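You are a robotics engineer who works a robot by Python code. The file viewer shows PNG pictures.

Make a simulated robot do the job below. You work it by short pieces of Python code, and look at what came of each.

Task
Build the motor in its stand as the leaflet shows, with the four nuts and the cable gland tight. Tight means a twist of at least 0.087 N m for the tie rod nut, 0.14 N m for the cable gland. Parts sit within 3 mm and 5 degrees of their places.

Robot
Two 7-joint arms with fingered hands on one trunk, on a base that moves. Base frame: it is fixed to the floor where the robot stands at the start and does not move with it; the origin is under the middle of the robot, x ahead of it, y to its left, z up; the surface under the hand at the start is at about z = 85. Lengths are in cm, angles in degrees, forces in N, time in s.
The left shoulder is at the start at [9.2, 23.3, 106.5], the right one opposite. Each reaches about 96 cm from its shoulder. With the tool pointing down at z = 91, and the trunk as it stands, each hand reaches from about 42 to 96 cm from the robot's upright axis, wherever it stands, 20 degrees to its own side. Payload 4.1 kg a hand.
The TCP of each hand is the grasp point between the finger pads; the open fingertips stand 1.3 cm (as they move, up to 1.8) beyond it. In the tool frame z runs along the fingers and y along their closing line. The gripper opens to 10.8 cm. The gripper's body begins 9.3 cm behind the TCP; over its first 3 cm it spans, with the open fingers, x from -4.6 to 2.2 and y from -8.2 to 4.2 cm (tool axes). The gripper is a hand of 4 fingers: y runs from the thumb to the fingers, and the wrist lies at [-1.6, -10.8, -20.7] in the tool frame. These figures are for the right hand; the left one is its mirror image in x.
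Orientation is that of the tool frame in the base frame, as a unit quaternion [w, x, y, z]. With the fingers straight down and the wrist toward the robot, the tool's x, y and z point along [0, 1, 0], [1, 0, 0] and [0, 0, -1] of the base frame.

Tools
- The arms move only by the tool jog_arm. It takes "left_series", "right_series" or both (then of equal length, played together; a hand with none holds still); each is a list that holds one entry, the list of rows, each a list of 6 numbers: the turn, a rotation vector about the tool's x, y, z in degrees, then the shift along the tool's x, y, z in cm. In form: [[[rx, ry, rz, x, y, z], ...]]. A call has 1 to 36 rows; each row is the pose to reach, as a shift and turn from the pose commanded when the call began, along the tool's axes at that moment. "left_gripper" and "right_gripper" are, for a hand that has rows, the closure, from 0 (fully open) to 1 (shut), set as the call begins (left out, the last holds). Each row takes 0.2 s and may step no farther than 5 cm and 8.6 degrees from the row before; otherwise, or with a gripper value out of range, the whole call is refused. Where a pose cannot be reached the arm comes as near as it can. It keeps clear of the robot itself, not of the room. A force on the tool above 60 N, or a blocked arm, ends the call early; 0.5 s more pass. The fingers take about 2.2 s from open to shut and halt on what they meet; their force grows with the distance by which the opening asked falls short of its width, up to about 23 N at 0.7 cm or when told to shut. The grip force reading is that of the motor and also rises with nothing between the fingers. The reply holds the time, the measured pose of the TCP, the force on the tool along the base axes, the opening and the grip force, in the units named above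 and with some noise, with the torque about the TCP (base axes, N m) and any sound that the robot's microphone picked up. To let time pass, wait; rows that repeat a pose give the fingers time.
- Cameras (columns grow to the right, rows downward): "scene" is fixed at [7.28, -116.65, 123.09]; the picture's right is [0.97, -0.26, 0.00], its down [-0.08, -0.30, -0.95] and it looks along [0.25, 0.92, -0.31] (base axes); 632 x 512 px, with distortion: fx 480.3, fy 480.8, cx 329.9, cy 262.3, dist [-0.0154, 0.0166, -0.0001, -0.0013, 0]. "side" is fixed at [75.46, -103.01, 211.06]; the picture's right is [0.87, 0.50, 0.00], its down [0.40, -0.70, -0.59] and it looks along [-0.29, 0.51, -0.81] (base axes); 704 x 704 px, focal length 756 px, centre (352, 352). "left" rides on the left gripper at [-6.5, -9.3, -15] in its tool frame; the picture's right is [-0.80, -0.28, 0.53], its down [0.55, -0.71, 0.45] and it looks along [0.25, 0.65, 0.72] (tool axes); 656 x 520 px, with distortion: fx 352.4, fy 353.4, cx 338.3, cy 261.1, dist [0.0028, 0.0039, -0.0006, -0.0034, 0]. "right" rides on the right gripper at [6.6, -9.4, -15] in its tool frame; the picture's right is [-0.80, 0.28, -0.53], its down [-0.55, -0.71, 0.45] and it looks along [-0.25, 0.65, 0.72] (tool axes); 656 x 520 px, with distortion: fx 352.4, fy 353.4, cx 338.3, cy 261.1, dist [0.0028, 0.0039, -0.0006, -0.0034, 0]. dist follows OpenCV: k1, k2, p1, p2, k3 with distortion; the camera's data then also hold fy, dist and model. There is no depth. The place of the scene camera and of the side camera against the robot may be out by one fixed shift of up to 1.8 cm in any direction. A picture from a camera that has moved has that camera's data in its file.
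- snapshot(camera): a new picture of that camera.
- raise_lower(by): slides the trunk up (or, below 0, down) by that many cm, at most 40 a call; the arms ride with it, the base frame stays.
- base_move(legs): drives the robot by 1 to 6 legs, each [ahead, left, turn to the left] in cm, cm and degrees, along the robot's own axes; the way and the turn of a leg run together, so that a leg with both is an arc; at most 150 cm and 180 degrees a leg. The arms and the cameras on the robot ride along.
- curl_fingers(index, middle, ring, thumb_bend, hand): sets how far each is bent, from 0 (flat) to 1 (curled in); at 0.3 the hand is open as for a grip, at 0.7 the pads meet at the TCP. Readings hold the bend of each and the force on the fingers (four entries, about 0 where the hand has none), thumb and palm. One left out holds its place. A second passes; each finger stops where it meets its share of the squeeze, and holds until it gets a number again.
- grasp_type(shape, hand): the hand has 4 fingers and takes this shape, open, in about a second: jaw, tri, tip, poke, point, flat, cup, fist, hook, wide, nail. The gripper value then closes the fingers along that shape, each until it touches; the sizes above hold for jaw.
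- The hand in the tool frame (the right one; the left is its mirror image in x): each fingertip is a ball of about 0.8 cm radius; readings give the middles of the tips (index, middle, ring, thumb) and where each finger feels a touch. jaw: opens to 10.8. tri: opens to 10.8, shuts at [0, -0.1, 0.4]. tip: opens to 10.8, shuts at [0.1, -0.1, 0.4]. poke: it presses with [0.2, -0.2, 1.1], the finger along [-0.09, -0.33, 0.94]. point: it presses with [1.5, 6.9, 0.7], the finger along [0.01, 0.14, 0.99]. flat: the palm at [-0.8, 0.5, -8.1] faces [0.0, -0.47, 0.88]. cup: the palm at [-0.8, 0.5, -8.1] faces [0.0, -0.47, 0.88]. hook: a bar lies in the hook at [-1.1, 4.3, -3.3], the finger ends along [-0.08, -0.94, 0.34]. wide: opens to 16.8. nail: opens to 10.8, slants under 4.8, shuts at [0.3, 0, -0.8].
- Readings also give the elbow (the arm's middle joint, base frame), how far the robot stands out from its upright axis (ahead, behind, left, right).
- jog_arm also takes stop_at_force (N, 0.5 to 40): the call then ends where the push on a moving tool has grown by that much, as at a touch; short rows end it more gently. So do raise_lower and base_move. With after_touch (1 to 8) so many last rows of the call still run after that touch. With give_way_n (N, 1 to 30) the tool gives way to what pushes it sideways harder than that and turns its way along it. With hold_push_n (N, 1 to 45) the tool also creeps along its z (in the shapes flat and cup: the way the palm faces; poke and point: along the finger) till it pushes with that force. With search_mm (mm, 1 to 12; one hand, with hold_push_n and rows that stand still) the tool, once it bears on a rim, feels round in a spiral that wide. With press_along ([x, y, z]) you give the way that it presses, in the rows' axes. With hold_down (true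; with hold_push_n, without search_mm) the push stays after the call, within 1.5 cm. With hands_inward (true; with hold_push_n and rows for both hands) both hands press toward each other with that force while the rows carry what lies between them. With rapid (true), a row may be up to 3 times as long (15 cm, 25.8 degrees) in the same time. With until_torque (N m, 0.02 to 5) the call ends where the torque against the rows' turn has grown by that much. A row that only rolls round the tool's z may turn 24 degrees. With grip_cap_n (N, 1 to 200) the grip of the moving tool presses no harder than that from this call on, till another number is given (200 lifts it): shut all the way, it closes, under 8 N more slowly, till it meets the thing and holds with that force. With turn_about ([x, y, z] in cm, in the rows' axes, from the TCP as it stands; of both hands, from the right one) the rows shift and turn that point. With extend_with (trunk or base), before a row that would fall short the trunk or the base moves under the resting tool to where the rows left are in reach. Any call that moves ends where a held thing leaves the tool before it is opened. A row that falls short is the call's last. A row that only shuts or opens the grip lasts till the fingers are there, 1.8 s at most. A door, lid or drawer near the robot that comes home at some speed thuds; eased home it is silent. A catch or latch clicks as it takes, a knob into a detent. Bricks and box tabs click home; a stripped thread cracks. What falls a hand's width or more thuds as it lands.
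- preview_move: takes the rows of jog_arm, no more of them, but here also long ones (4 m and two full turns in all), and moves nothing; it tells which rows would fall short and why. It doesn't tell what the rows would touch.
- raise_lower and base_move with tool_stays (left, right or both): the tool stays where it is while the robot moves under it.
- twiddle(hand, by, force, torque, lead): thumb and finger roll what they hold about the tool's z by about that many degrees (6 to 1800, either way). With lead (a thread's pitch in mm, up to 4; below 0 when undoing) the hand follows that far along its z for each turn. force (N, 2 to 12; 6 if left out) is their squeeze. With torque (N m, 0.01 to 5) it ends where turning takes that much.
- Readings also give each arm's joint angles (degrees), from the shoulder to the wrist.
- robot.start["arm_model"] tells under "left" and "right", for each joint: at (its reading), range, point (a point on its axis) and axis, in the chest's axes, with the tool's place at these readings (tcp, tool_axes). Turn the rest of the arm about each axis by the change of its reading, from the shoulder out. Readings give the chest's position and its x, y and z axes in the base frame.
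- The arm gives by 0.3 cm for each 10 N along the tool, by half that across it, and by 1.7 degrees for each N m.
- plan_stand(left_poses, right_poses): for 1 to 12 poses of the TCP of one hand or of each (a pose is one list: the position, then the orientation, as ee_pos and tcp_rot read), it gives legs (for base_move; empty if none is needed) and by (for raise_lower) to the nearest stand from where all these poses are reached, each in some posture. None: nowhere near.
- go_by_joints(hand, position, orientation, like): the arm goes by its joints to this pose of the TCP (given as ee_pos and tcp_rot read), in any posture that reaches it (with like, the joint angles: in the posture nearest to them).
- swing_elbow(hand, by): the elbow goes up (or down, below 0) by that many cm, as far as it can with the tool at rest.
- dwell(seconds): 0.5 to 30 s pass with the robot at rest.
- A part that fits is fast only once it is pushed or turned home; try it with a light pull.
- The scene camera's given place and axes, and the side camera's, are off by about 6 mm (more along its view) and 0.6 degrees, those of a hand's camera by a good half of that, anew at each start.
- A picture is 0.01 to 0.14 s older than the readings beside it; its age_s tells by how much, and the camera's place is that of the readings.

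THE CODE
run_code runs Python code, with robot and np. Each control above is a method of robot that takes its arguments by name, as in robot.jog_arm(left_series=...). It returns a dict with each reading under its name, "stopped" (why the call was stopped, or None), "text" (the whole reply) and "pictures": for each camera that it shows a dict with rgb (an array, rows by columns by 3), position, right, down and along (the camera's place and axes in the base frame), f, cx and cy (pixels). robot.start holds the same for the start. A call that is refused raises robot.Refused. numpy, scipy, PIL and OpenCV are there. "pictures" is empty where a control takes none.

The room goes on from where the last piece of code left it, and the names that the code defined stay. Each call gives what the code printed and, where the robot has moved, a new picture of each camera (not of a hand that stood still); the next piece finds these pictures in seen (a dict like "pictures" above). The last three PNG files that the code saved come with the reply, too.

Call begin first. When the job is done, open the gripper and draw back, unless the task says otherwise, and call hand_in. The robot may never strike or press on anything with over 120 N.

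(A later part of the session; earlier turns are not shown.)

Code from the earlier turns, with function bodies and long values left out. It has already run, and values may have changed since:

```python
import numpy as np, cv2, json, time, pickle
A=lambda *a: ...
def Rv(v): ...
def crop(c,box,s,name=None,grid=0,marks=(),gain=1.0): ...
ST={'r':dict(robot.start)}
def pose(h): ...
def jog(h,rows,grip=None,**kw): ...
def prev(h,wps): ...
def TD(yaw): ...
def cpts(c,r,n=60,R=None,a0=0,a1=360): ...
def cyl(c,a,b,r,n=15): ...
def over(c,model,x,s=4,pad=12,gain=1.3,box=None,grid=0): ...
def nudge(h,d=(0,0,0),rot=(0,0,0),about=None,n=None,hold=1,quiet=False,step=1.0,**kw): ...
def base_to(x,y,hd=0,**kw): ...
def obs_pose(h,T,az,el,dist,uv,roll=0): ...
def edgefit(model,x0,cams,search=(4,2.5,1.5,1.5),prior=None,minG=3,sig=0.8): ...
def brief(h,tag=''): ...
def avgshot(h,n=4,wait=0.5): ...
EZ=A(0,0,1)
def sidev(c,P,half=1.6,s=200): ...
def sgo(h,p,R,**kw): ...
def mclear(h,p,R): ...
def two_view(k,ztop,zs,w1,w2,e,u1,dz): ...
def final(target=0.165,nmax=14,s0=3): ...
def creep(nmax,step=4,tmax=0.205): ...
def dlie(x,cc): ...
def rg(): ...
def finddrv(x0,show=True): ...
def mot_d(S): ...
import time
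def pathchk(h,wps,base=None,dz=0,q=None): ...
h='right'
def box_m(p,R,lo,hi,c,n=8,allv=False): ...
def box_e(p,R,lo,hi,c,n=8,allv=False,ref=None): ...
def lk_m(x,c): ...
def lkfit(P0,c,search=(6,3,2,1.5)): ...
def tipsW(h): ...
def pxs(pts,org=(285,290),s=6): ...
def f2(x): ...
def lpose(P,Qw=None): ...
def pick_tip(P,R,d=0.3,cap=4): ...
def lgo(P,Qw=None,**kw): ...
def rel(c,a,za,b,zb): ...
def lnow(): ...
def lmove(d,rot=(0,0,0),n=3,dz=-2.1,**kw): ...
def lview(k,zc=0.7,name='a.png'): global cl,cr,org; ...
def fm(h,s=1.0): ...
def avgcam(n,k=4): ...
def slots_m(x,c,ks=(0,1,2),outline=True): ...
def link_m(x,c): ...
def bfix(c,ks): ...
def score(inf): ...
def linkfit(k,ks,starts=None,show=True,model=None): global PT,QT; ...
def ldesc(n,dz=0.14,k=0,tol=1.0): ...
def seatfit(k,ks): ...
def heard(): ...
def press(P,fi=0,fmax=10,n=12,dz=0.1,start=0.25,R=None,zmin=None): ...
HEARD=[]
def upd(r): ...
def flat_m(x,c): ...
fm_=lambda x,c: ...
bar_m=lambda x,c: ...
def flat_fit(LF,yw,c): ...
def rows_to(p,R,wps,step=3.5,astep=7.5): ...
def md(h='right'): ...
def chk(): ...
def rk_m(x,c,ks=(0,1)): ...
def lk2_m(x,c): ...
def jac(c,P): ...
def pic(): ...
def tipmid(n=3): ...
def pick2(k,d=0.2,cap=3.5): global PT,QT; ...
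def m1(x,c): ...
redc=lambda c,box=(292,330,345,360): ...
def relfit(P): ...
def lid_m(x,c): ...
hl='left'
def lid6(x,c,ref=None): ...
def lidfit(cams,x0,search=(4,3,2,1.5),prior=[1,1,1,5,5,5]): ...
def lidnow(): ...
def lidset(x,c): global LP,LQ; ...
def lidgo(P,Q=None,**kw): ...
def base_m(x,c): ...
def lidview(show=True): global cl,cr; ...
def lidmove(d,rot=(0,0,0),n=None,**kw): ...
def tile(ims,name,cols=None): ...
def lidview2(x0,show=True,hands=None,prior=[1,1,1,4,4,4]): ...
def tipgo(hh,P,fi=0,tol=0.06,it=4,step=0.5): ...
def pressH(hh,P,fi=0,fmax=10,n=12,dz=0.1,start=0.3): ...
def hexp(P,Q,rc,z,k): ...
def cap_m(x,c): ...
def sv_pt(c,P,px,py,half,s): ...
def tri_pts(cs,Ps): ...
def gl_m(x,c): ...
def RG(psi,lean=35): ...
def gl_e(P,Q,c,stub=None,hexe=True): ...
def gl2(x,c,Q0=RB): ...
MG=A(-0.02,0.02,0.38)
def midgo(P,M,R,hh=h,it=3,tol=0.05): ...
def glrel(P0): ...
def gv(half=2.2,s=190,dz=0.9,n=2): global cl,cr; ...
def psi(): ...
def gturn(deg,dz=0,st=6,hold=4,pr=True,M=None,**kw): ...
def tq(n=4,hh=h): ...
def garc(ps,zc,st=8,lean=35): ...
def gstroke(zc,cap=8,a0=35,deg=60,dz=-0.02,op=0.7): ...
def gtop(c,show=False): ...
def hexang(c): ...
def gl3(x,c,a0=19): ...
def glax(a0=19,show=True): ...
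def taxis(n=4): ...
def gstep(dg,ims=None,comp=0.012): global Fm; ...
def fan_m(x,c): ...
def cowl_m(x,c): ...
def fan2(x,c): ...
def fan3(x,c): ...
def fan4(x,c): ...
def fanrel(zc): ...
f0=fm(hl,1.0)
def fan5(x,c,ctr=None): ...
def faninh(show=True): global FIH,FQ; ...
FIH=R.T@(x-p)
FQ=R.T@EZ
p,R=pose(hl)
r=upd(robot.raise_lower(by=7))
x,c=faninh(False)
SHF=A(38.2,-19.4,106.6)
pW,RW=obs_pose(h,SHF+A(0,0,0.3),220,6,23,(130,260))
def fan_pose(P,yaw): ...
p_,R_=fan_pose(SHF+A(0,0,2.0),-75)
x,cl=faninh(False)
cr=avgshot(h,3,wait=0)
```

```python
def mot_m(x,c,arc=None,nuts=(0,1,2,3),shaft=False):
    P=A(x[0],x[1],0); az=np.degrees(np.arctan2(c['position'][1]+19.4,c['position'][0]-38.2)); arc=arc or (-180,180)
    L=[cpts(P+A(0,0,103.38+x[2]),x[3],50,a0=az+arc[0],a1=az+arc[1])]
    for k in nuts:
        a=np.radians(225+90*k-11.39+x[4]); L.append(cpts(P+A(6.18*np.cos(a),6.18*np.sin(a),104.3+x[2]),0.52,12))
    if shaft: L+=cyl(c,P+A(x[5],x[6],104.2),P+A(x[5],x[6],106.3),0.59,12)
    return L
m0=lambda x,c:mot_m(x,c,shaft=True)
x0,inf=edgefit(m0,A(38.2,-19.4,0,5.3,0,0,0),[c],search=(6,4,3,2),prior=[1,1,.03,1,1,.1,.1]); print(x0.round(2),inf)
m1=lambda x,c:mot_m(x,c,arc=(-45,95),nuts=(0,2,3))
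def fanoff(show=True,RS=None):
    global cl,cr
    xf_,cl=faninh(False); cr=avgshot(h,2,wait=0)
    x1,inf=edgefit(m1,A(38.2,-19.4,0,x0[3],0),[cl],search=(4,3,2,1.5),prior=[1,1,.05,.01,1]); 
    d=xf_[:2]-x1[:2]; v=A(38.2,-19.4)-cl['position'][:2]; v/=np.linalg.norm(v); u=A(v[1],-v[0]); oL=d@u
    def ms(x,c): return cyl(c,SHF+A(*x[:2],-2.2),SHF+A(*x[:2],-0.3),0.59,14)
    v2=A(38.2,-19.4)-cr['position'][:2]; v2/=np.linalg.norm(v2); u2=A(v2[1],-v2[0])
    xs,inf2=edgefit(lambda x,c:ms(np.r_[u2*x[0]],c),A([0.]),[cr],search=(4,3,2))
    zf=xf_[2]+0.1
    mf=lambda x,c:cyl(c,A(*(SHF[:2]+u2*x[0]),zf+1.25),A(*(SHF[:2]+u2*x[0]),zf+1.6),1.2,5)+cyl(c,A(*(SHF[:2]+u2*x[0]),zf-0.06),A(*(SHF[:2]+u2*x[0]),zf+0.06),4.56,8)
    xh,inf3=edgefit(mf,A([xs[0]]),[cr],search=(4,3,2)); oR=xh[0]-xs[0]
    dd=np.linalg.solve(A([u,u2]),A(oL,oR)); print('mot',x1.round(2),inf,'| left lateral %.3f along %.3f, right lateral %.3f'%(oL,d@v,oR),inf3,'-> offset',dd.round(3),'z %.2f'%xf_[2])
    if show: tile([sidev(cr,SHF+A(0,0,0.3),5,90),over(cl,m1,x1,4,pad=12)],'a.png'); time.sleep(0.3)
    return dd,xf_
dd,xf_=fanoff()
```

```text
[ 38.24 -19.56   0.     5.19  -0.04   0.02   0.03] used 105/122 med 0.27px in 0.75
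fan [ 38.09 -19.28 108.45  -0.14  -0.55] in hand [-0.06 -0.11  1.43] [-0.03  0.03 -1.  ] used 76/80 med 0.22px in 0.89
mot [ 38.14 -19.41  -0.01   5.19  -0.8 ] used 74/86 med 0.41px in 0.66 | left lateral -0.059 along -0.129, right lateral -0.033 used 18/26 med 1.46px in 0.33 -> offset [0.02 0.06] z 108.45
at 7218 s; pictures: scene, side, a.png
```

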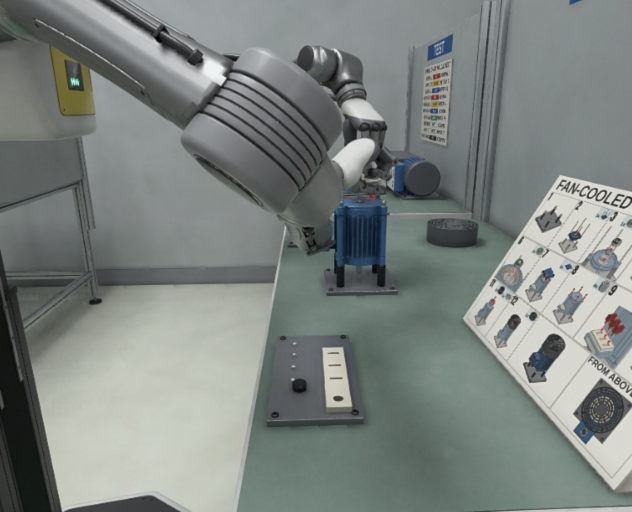

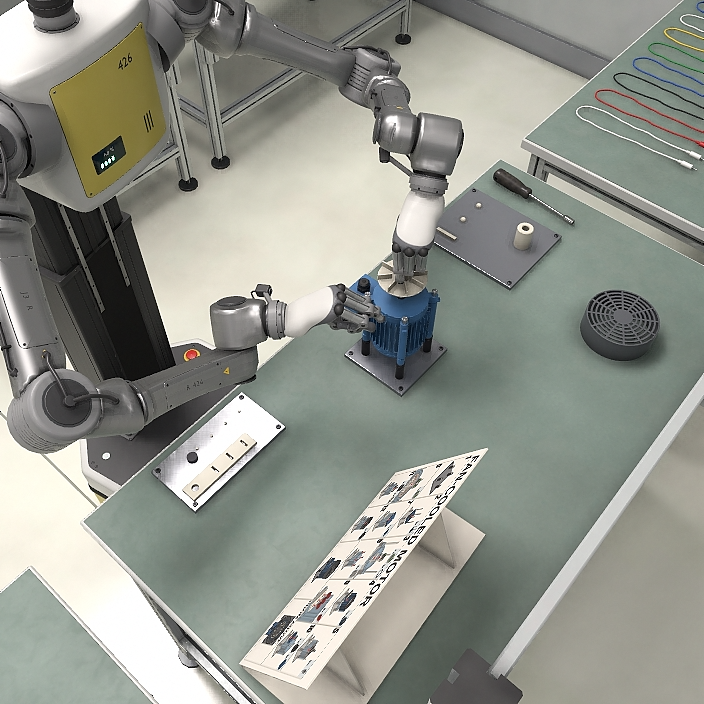

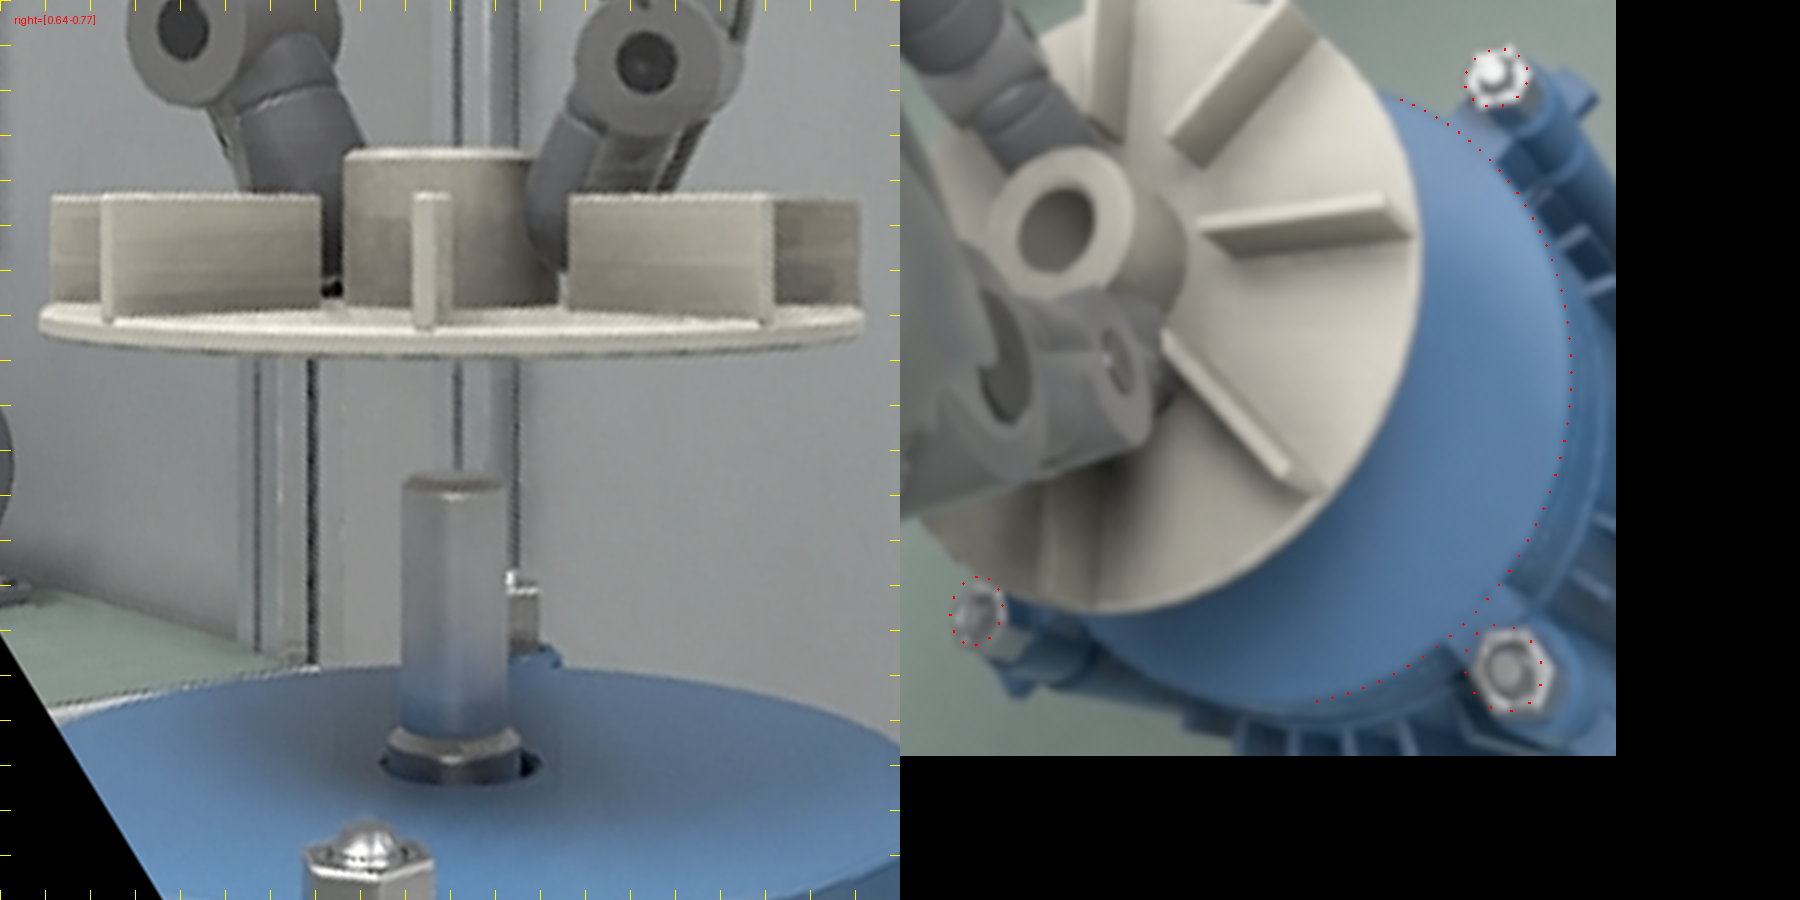

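```python
nudge(hl,(0,-0.03,-1.4),step=0.25,hold=3); f0=fm(hl,1.0); print(f0)
dd,xf_=fanoff()
```

```text
[l] t=7221 p=[ 38.25 -19.36 108.43] yaw=-74.6 tilt=2.6 F=[-0.3  0.  -1. ] T=[-0.01  0.02 -0.02] w=1.69 g=4.5 ff=[8.5, 0.1, 0.0, 0.1, 18.2, 0.0]  
[ 0.3  0.5 -1.1]
fan [ 38.14 -19.28 107.13  -0.24  -0.43] in hand [-0.06 -0.1   1.42] [-0.03  0.03 -1.  ] used 76/80 med 0.21px in 0.87
mot [ 38.16 -19.36  -0.01   5.19  -0.24] used 71/86 med 0.36px in 0.68 | left lateral -0.048 along -0.077, right lateral 0.018 used 11/26 med 1.00px in 0.36 -> offset [0.05 0.02] z 107.13
at 7222 s; pictures: scene, left, side, a.png
```

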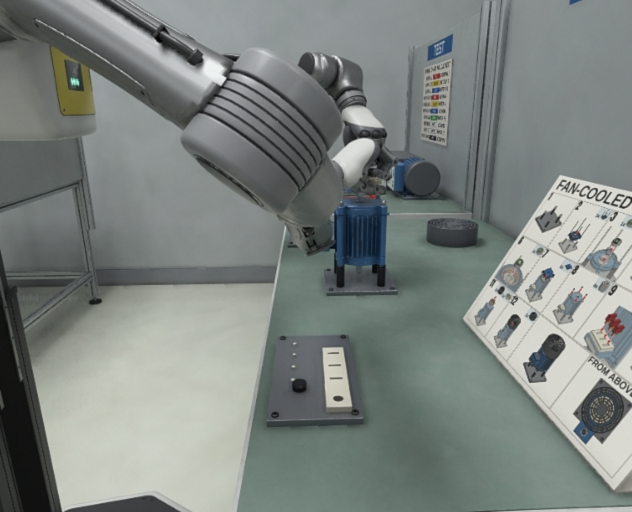

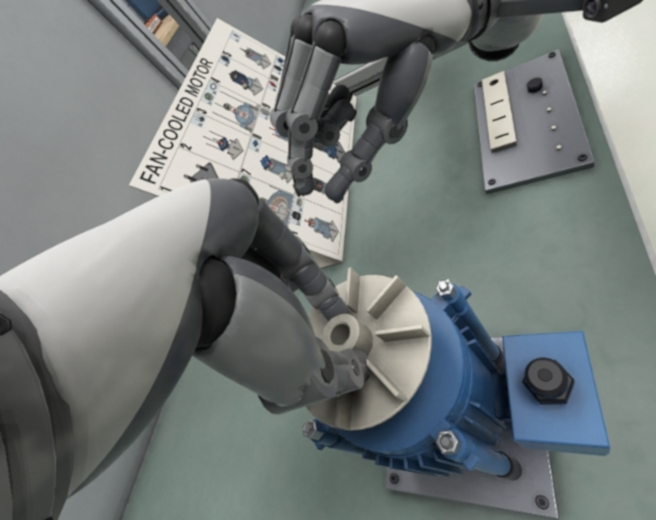

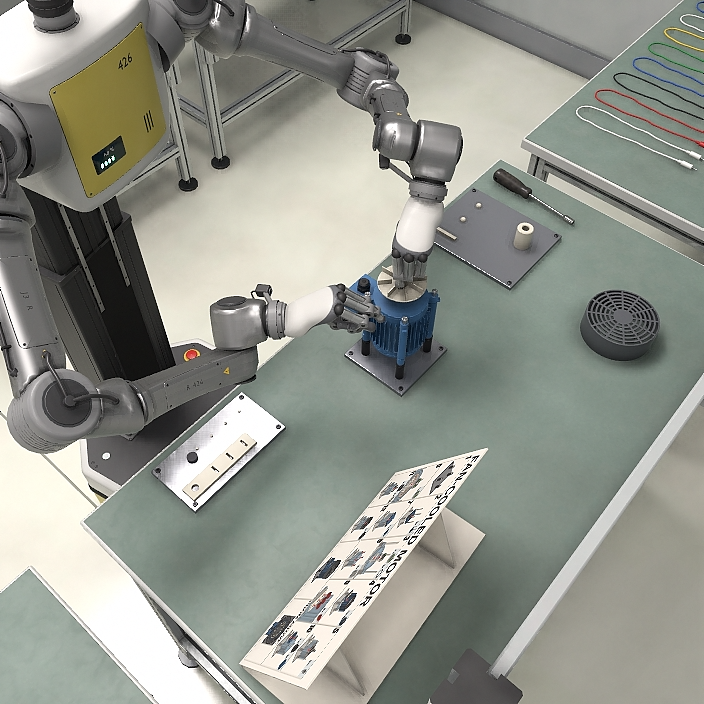

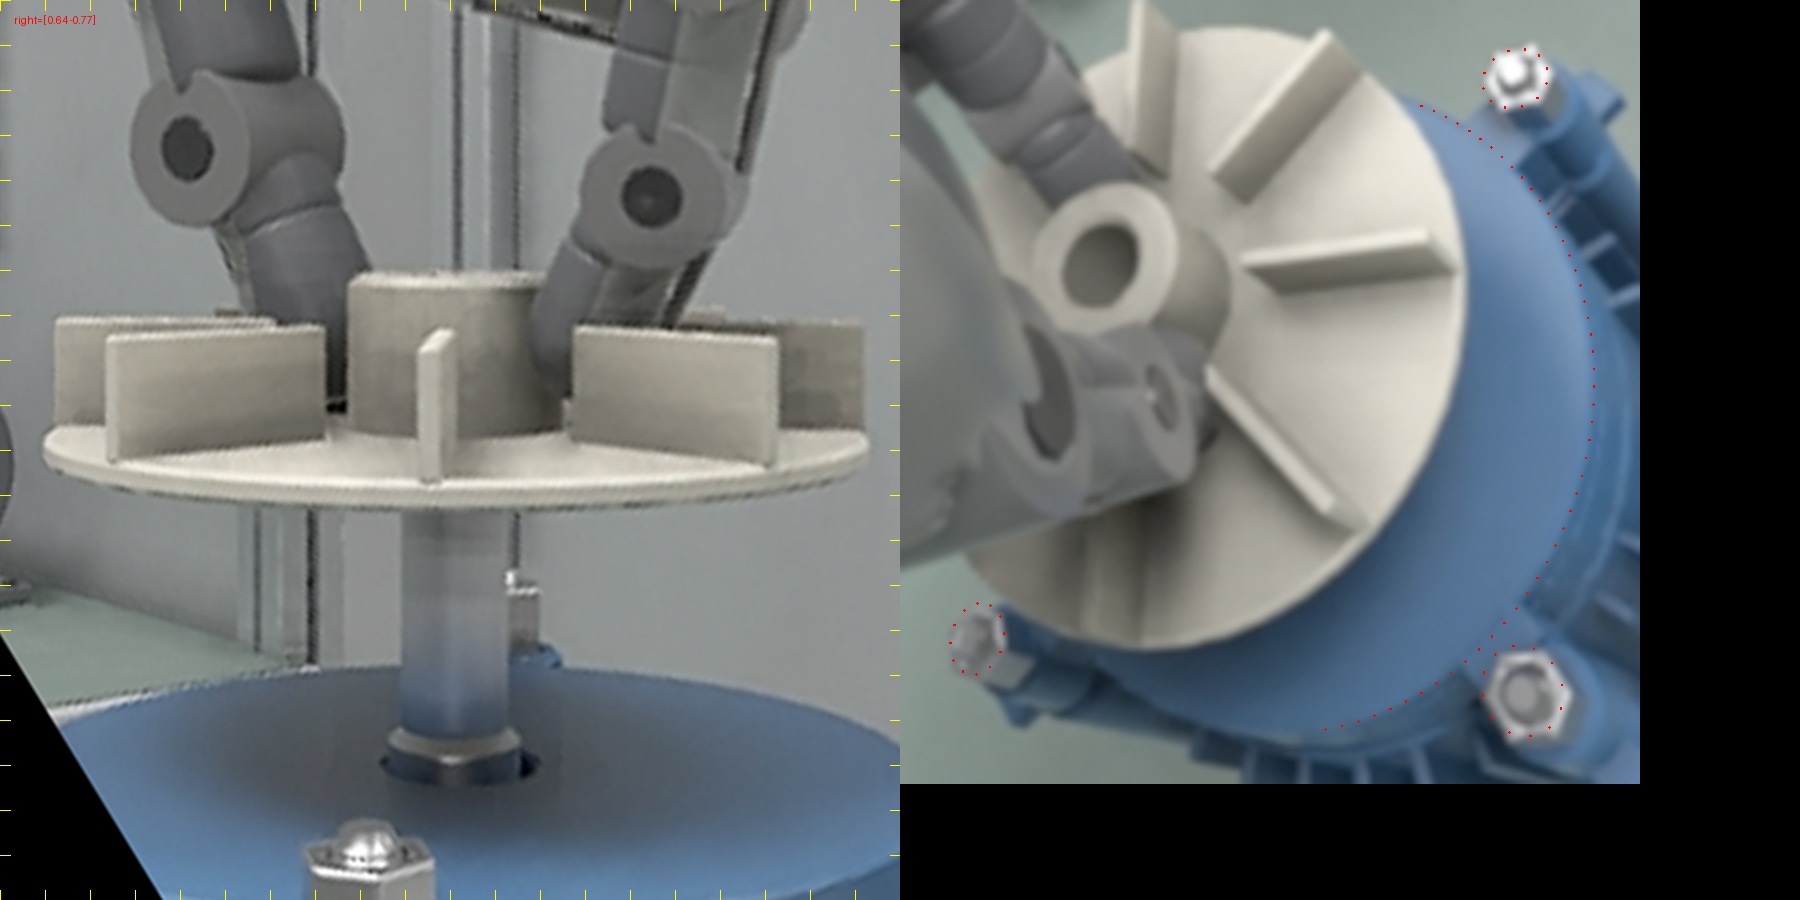

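```python
ims=[]
for i in range(7):
    r=nudge(hl,(-0.02*(i==0),0,-0.14),n=1,hold=4,quiet=True); f_=A(r[hl+'_mean force'])-f0; p,R=pose(hl)
    print(i,(p+R@FIH).round(2),f_.round(1),r[hl+'_finger forces'][::4],r[hl+'_gripper_width'])
    cr=avgshot(h,1,wait=0); ims.append(sidev(cr,SHF+A(0,0,0),5,45))
    if f_[2]>1.5: break
tile(ims,'a.png',4); time.sleep(0.3)
```

```text
0 [ 38.15 -19.31 107.11] [-0.3 -0.6  0.7] [8.3, 18.1] 1.71
1 [ 38.18 -19.43 106.77] [-0.4 -0.2  0.4] [8.3, 18.1] 1.71
2 [ 38.1  -19.38 106.73] [-0.3 -0.2  1.1] [8.2, 4.8] 1.71
3 [ 38.13 -19.49 106.68] [-0.4 -0.   0.7] [7.9, 5.0] 1.83
4 [ 38.19 -19.3  106.54] [-0.4 -0.5  0.8] [8.3, 4.9] 1.83
5 [ 38.25 -19.3  106.26] [-0.4 -0.4  0.8] [8.3, 4.9] 1.83
6 [ 38.18 -19.36 106.14] [-0.7 -0.4  0.6] [8.0, 5.2] 1.83
at 7233 s; pictures: scene, left, side, a.png
```

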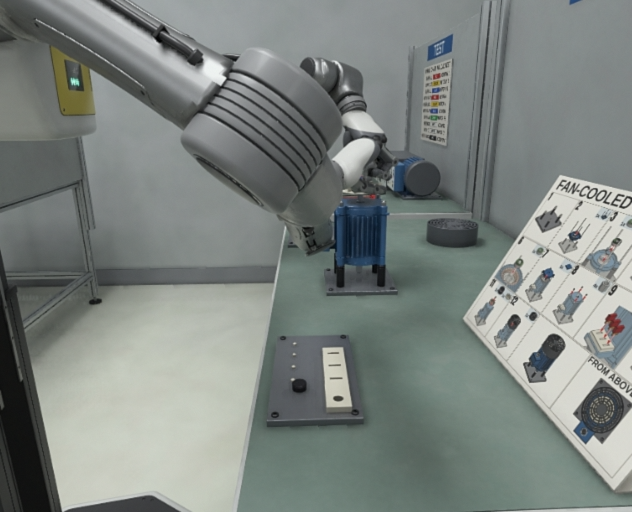

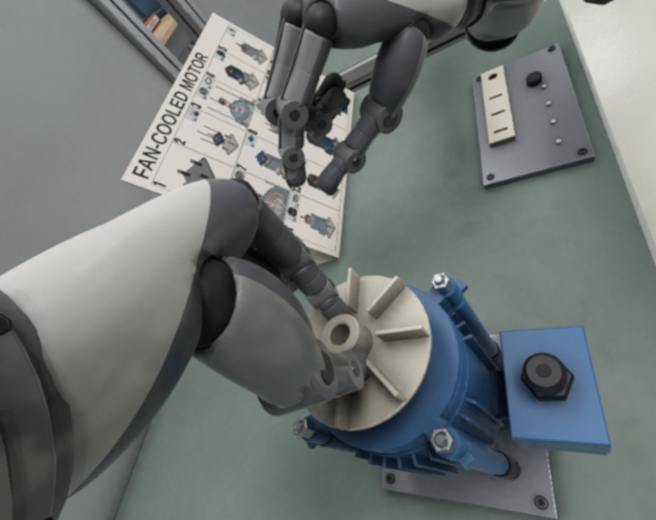

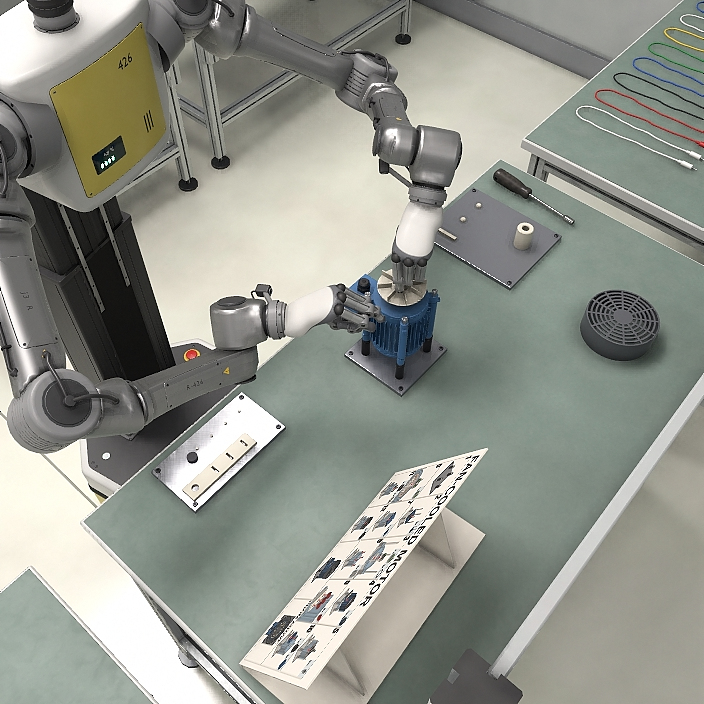

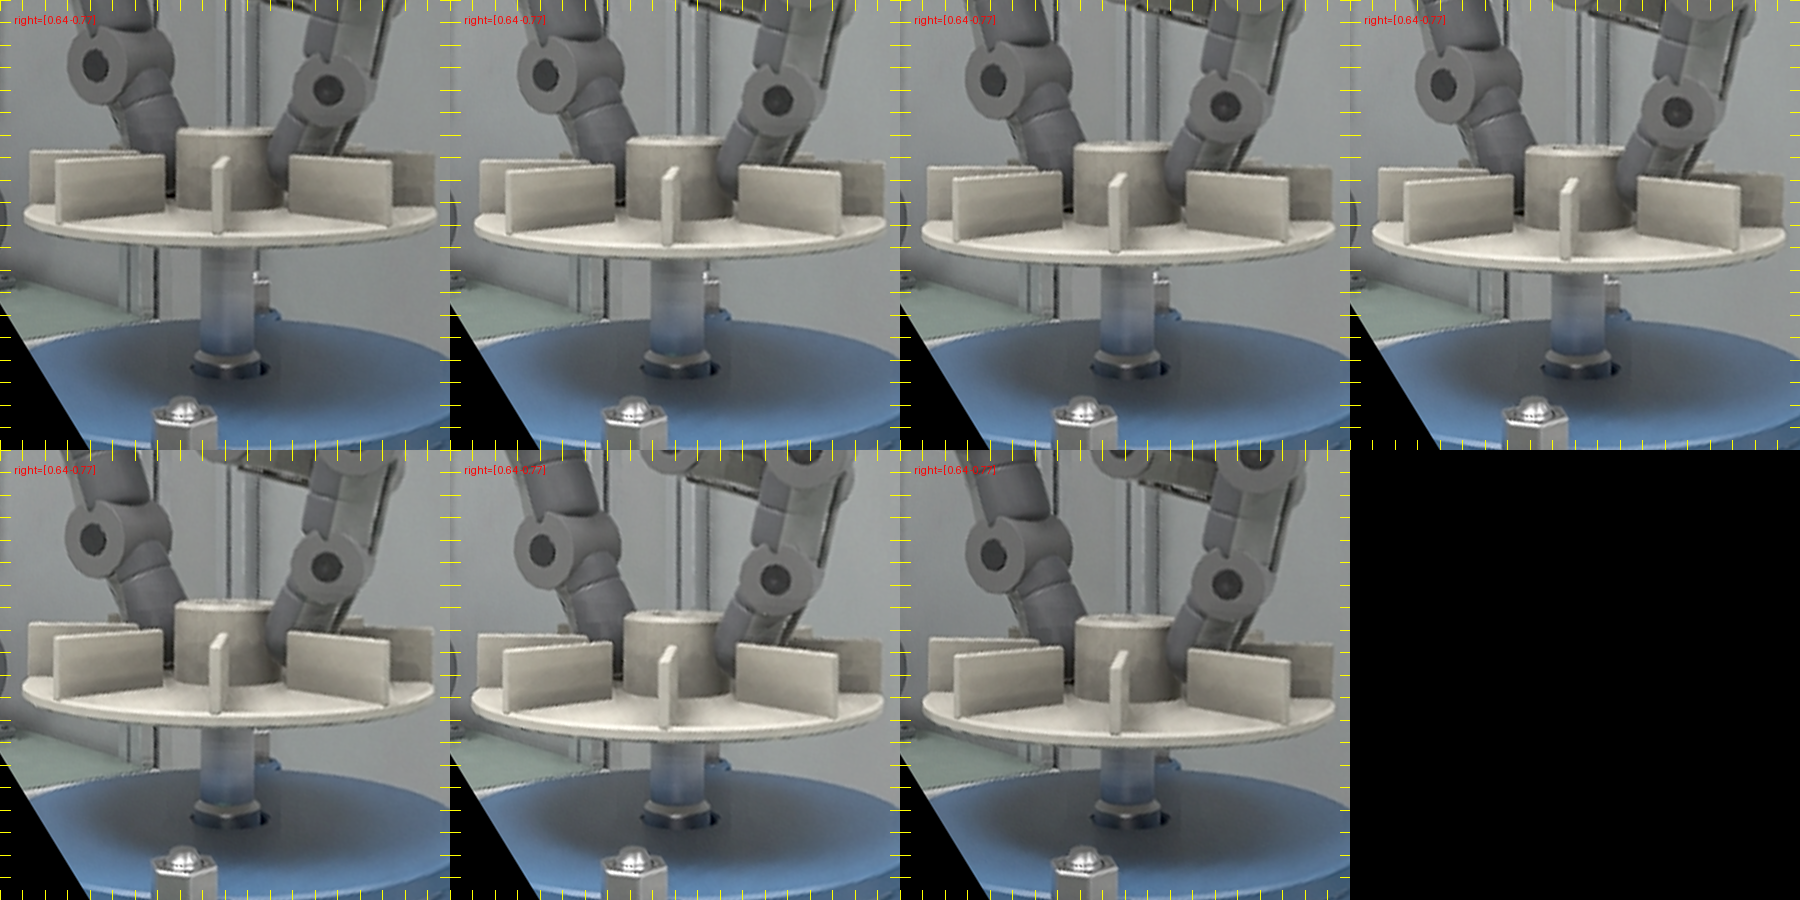

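```python
ims=[]; f0=f0+A(-0.4,-0.4,0.7)
for i in range(16):
    p,R=pose(hl); z=(p+R@FIH)[2]; st=0.25 if z>104.6 else 0.1
    r=nudge(hl,(0,0,-st),n=1,hold=4,quiet=True); f_=A(r[hl+'_mean force'])-f0; p,R=pose(hl)
    print(i,(p+R@FIH).round(2),f_.round(1),r[hl+'_finger forces'][::4],r[hl+'_gripper_width'])
    if f_[2]>5 or r.get('heard') or np.hypot(*f_[:2])>4: break
cr=avgshot(h,2,wait=0); cl=avgshot(hl,2,wait=0)
tile([sidev(cr,SHF+A(0,0,-1),5,90),crop(cl,(250,200,550,500),3)],'a.png'); time.sleep(0.3)
```

```text
0 [ 38.14 -19.35 105.89] [ 0.2 -0.2  0.2] [8.4, 5.1] 1.83
1 [ 38.12 -19.46 105.61] [0.2 0.1 0.1] [8.1, 5.4] 1.83
2 [ 38.22 -19.32 105.3 ] [ 0.1 -0.1 -0. ] [8.5, 4.9] 1.83
3 [ 38.22 -19.43 105.17] [-0.2  0.9  0.2] [8.2, 5.6] 1.77
4 [ 38.15 -19.36 104.91] [0.1 1.1 0.5] [8.2, 6.0] 1.69
5 [ 38.17 -19.41 104.59] [-0.1 -0.   0.2] [8.6, 5.4] 1.74
6 [ 38.09 -19.21 104.52] [0.7 0.1 0.2] [8.5, 5.4] 1.74
7 [ 38.2  -19.36 104.5 ] [-0.1  0.2 -0.1] [8.3, 5.6] 1.74
8 [ 38.1  -19.4  104.29] [-0.1  0.2  0.1] [8.5, 5.7] 1.7
9 [ 38.12 -19.39 104.26] [-0.1  0.9  0.4] [8.3, 6.0] 1.75
10 [ 38.13 -19.36 104.11] [-0.4  1.3  0.3] [8.2, 6.3] 1.75
11 [ 38.15 -19.38 103.96] [-0.2  1.3  0.4] [8.0, 6.2] 1.7
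12 [ 38.14 -19.38 103.92] [-0.1  1.7  2.1] [8.2, 7.3] 1.73
13 [ 38.13 -19.38 103.91] [-0.2  1.9  3.1] [8.3, 8.7] 1.73
   HEARD snap 7255.1
14 [ 38.14 -19.37 103.98] [0.1 2.4 6.7] [8.2, 10.5] 1.77
at 7255 s; pictures: scene, left, side, a.png
```

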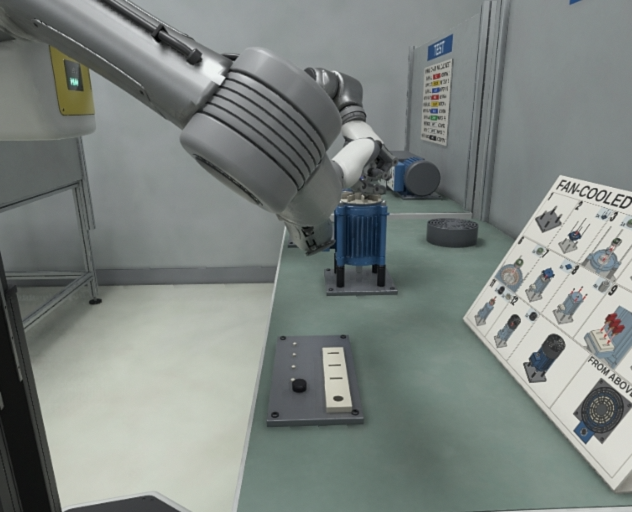

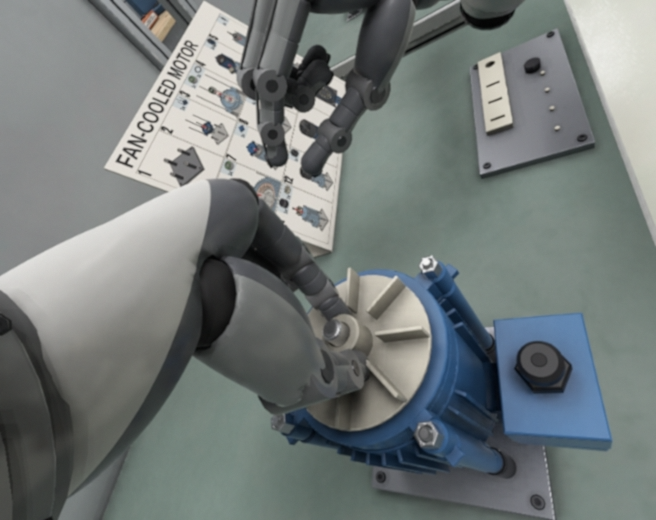

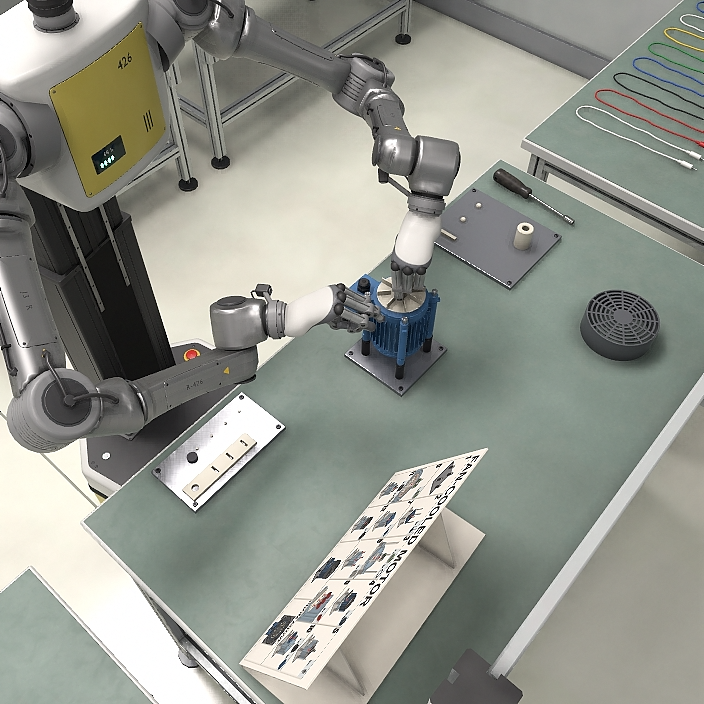

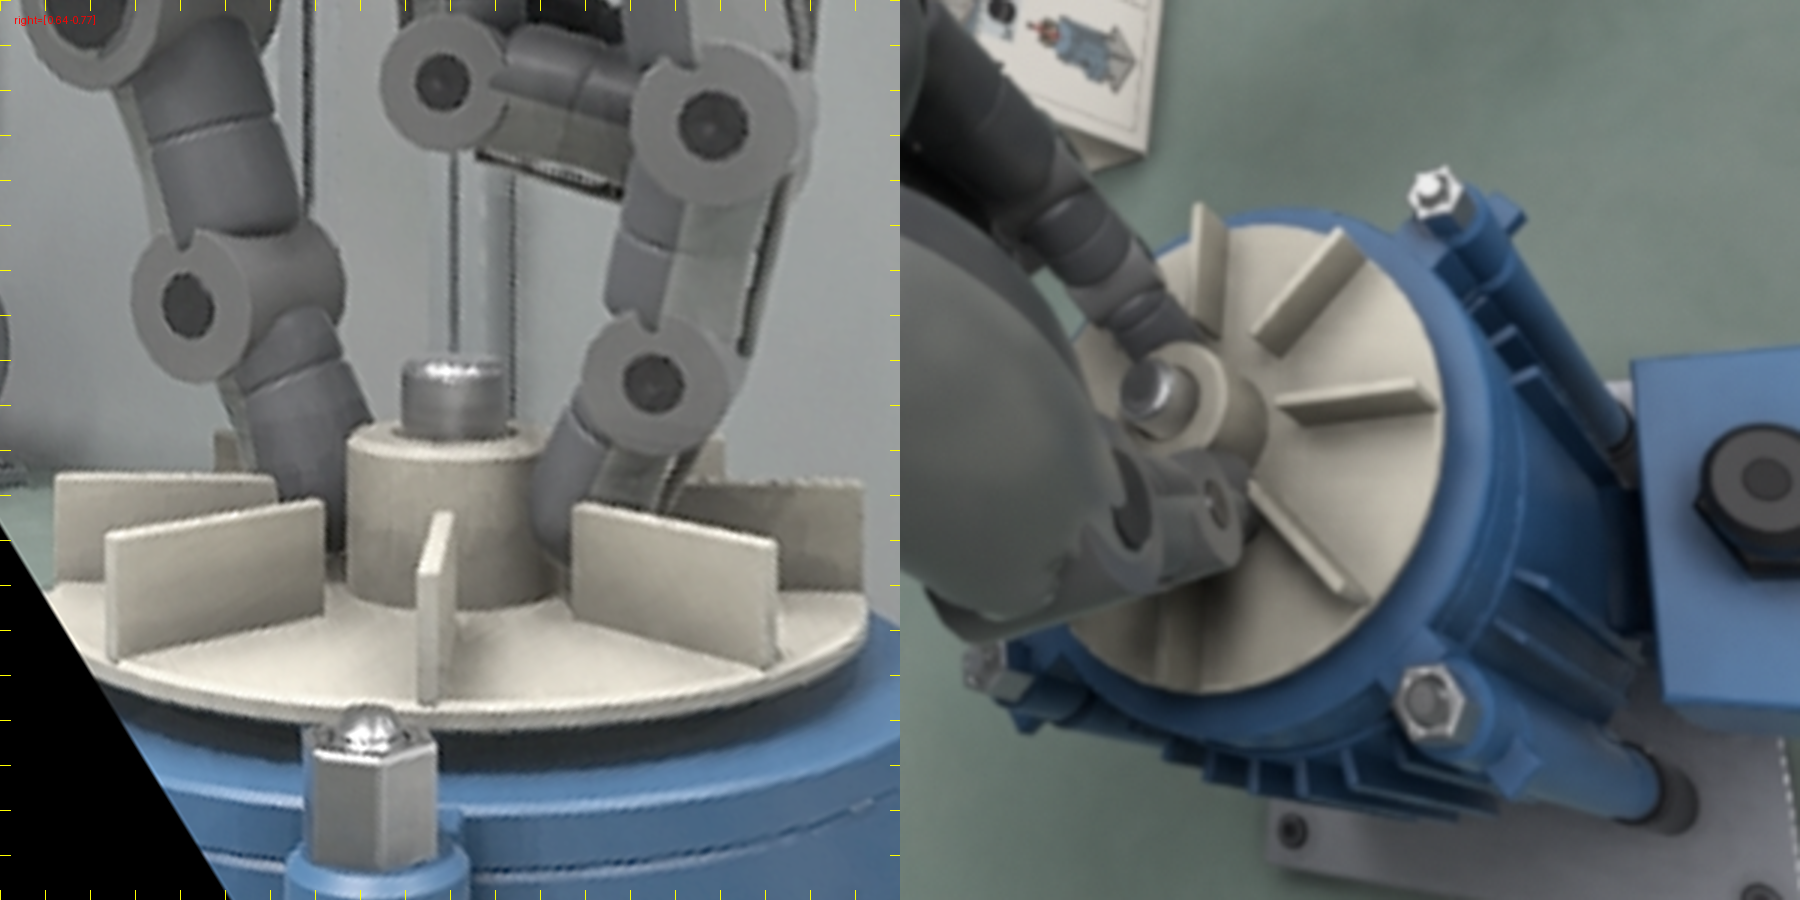

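```python
nudge(hl,(0,0,0.12),n=1,hold=1,quiet=True)
jog(hl,[[0]*6]*5,grip=0.62); brief(hl); print(A(ST['r'][hl+'_fingertips'])[[0,3]])
nudge(hl,(0,0,1.0),step=0.2,hold=2); nudge(hl,(0,0,5),step=1,hold=1)
cr=avgshot(h,2); cl=avgshot(hl,2,wait=0)
tile([sidev(cr,SHF+A(0,0,-1),5,90),crop(cl,(250,200,550,500),3)],'a.png'); time.sleep(0.3); print(HEARD[-2:])
CP=A(17.21,-59.81,86.12)
for lean,ps in ((35,0),(20,0),(0,-40),(0,-20)):
    R_=RG(ps,lean); print(lean,ps); pathchk(h,[(CP+A(0,0,10),R_),(CP+A(0,0,0.9)-R_@MG,R_),(A(30,-40,112),R_),(SHF+A(0,0,0.8),R_)])
for az,el,dist in ((135,6,23),(125,6,23)):
    p_,R_=obs_pose(hl,SHF,az,el,dist,(526,260)); print(az,p_.round(1),mclear(hl,p_,R_),prev(hl,[(p_,R_)])[:60])
```

```text
[l] t=7259 p=[ 38.3  -19.48 105.54] yaw=-74.6 tilt=2.5 F=[-0.3  0.6  0.6] T=[ 0.02 -0.02  0.01] w=4.37 g=0.0 ff=[0.1, 0.0, 0.1, 0.0, 0.2, 0.0]  
[[-0.03  2.94  0.37]
 [ 0.2  -2.84  0.17]]
[l] t=7261 p=[ 38.18 -19.43 106.35] yaw=-74.6 tilt=2.5 F=[-0.4 -0.1 -0.2] T=[-0.04  0.02  0.02] w=4.14 g=0.0 ff=[0.0, 0.1, 0.1, 0.0, 0.1, 0.0]  
[l] t=7262 p=[ 38.17 -19.47 111.37] yaw=-74.7 tilt=2.5 F=[0.2 0.2 0. ] T=[-0.01 -0.01 -0.02] w=4.14 g=0.0 ff=[0.0, 0.0, 0.0, 0.0, 0.0, 0.1]  
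[(7106.4, 'snap'), (7255.1, 'snap')]
35 0
   [ 17.2 -59.8  96.1] [  54.   86. -116.  123.  -66.  -24.   83.] 0 motor 44.0 32.6 leaf 42.8
   [ 17.  -59.8  87.3] [  46.   76. -114.  110.  -74.  -28.   91.] 0 motor 43.8 32.7 leaf 39.0
   [ 30. -40. 112.] [  94.   63. -123.  135.   -3.  -39.   57.] 0 motor 28.3 12.8 leaf 42.1
   [ 38.2 -19.4 107.4] [  95.   28. -115.  107.   13.  -40.   61.] 0 motor 13.1 0.0 leaf 38.3
20 0
   [ 17.2 -59.8  96.1] [  54.   87. -103.  118.  -84.    1.  116.] 0 motor 42.9 32.2 leaf 39.2
   [ 17.1 -59.8  87.4] [  50.   77. -106.  107.  -98.   -5.  129.] 0 motor 42.4 32.3 leaf 34.4
   [ 30. -40. 112.] [  74.   64.  -77.  116. -106.   40.  169.] 0 motor 28.4 13.1 leaf 38.0
   [ 38.2 -19.4 107.4] [  71.   28.  -66.   86. -117.   51.  168.] 0 motor 14.0 0.3 leaf 32.8
0 -40
   [ 17.2 -59.8  96.1] [  58.   87. -117.  128.  -22.  -22.   95.] 0 motor 42.1 32.4 leaf 40.0
   [ 17.2 -59.8  87.4] [  44.   78. -108.  115.  -33.  -20.  103.] 0 motor 41.5 32.4 leaf 35.7
   [ 30. -40. 112.] [ 101.   61. -124.  132.   26.  -35.   91.] 0 motor 28.2 12.2 leaf 39.2
   [ 38.2 -19.4 107.4] [ 101.   27. -117.  103.   40.  -34.   94.] 0 motor 14.0 1.1 leaf 35.9
0 -20
   [ 17.2 -59.8  96.1] [  59.   86. -110.  116.  -57.    4.  118.] 0 motor 42.2 32.8 leaf 37.8
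   [ 17.2 -59.8  87.4] [ 41.  78. -97. 106. -54.   3. 109.] 0 motor 41.6 32.9 leaf 33.5
   [ 30. -40. 112.] [ 113.   56. -139.  116.  -29.   -1.  134.] 0 motor 28.3 12.7 leaf 36.4
   [ 38.2 -19.4 107.4] [ 109.   24. -132.   87.  -15.    2.  141.] 0 motor 14.0 1.1 leaf 29.9
135 [ 41.2  -8.4 108.6] (1.8, 105.4, 117.7) every row is in reach
left fingertips at the last pose, as n
125 [ 43.1  -9.1 108.6] (1.8, 105.4, 117.7) every row is in reach
left fingertips at the last pose, as n
at 7263 s; pictures: scene, left, side, a.png
```

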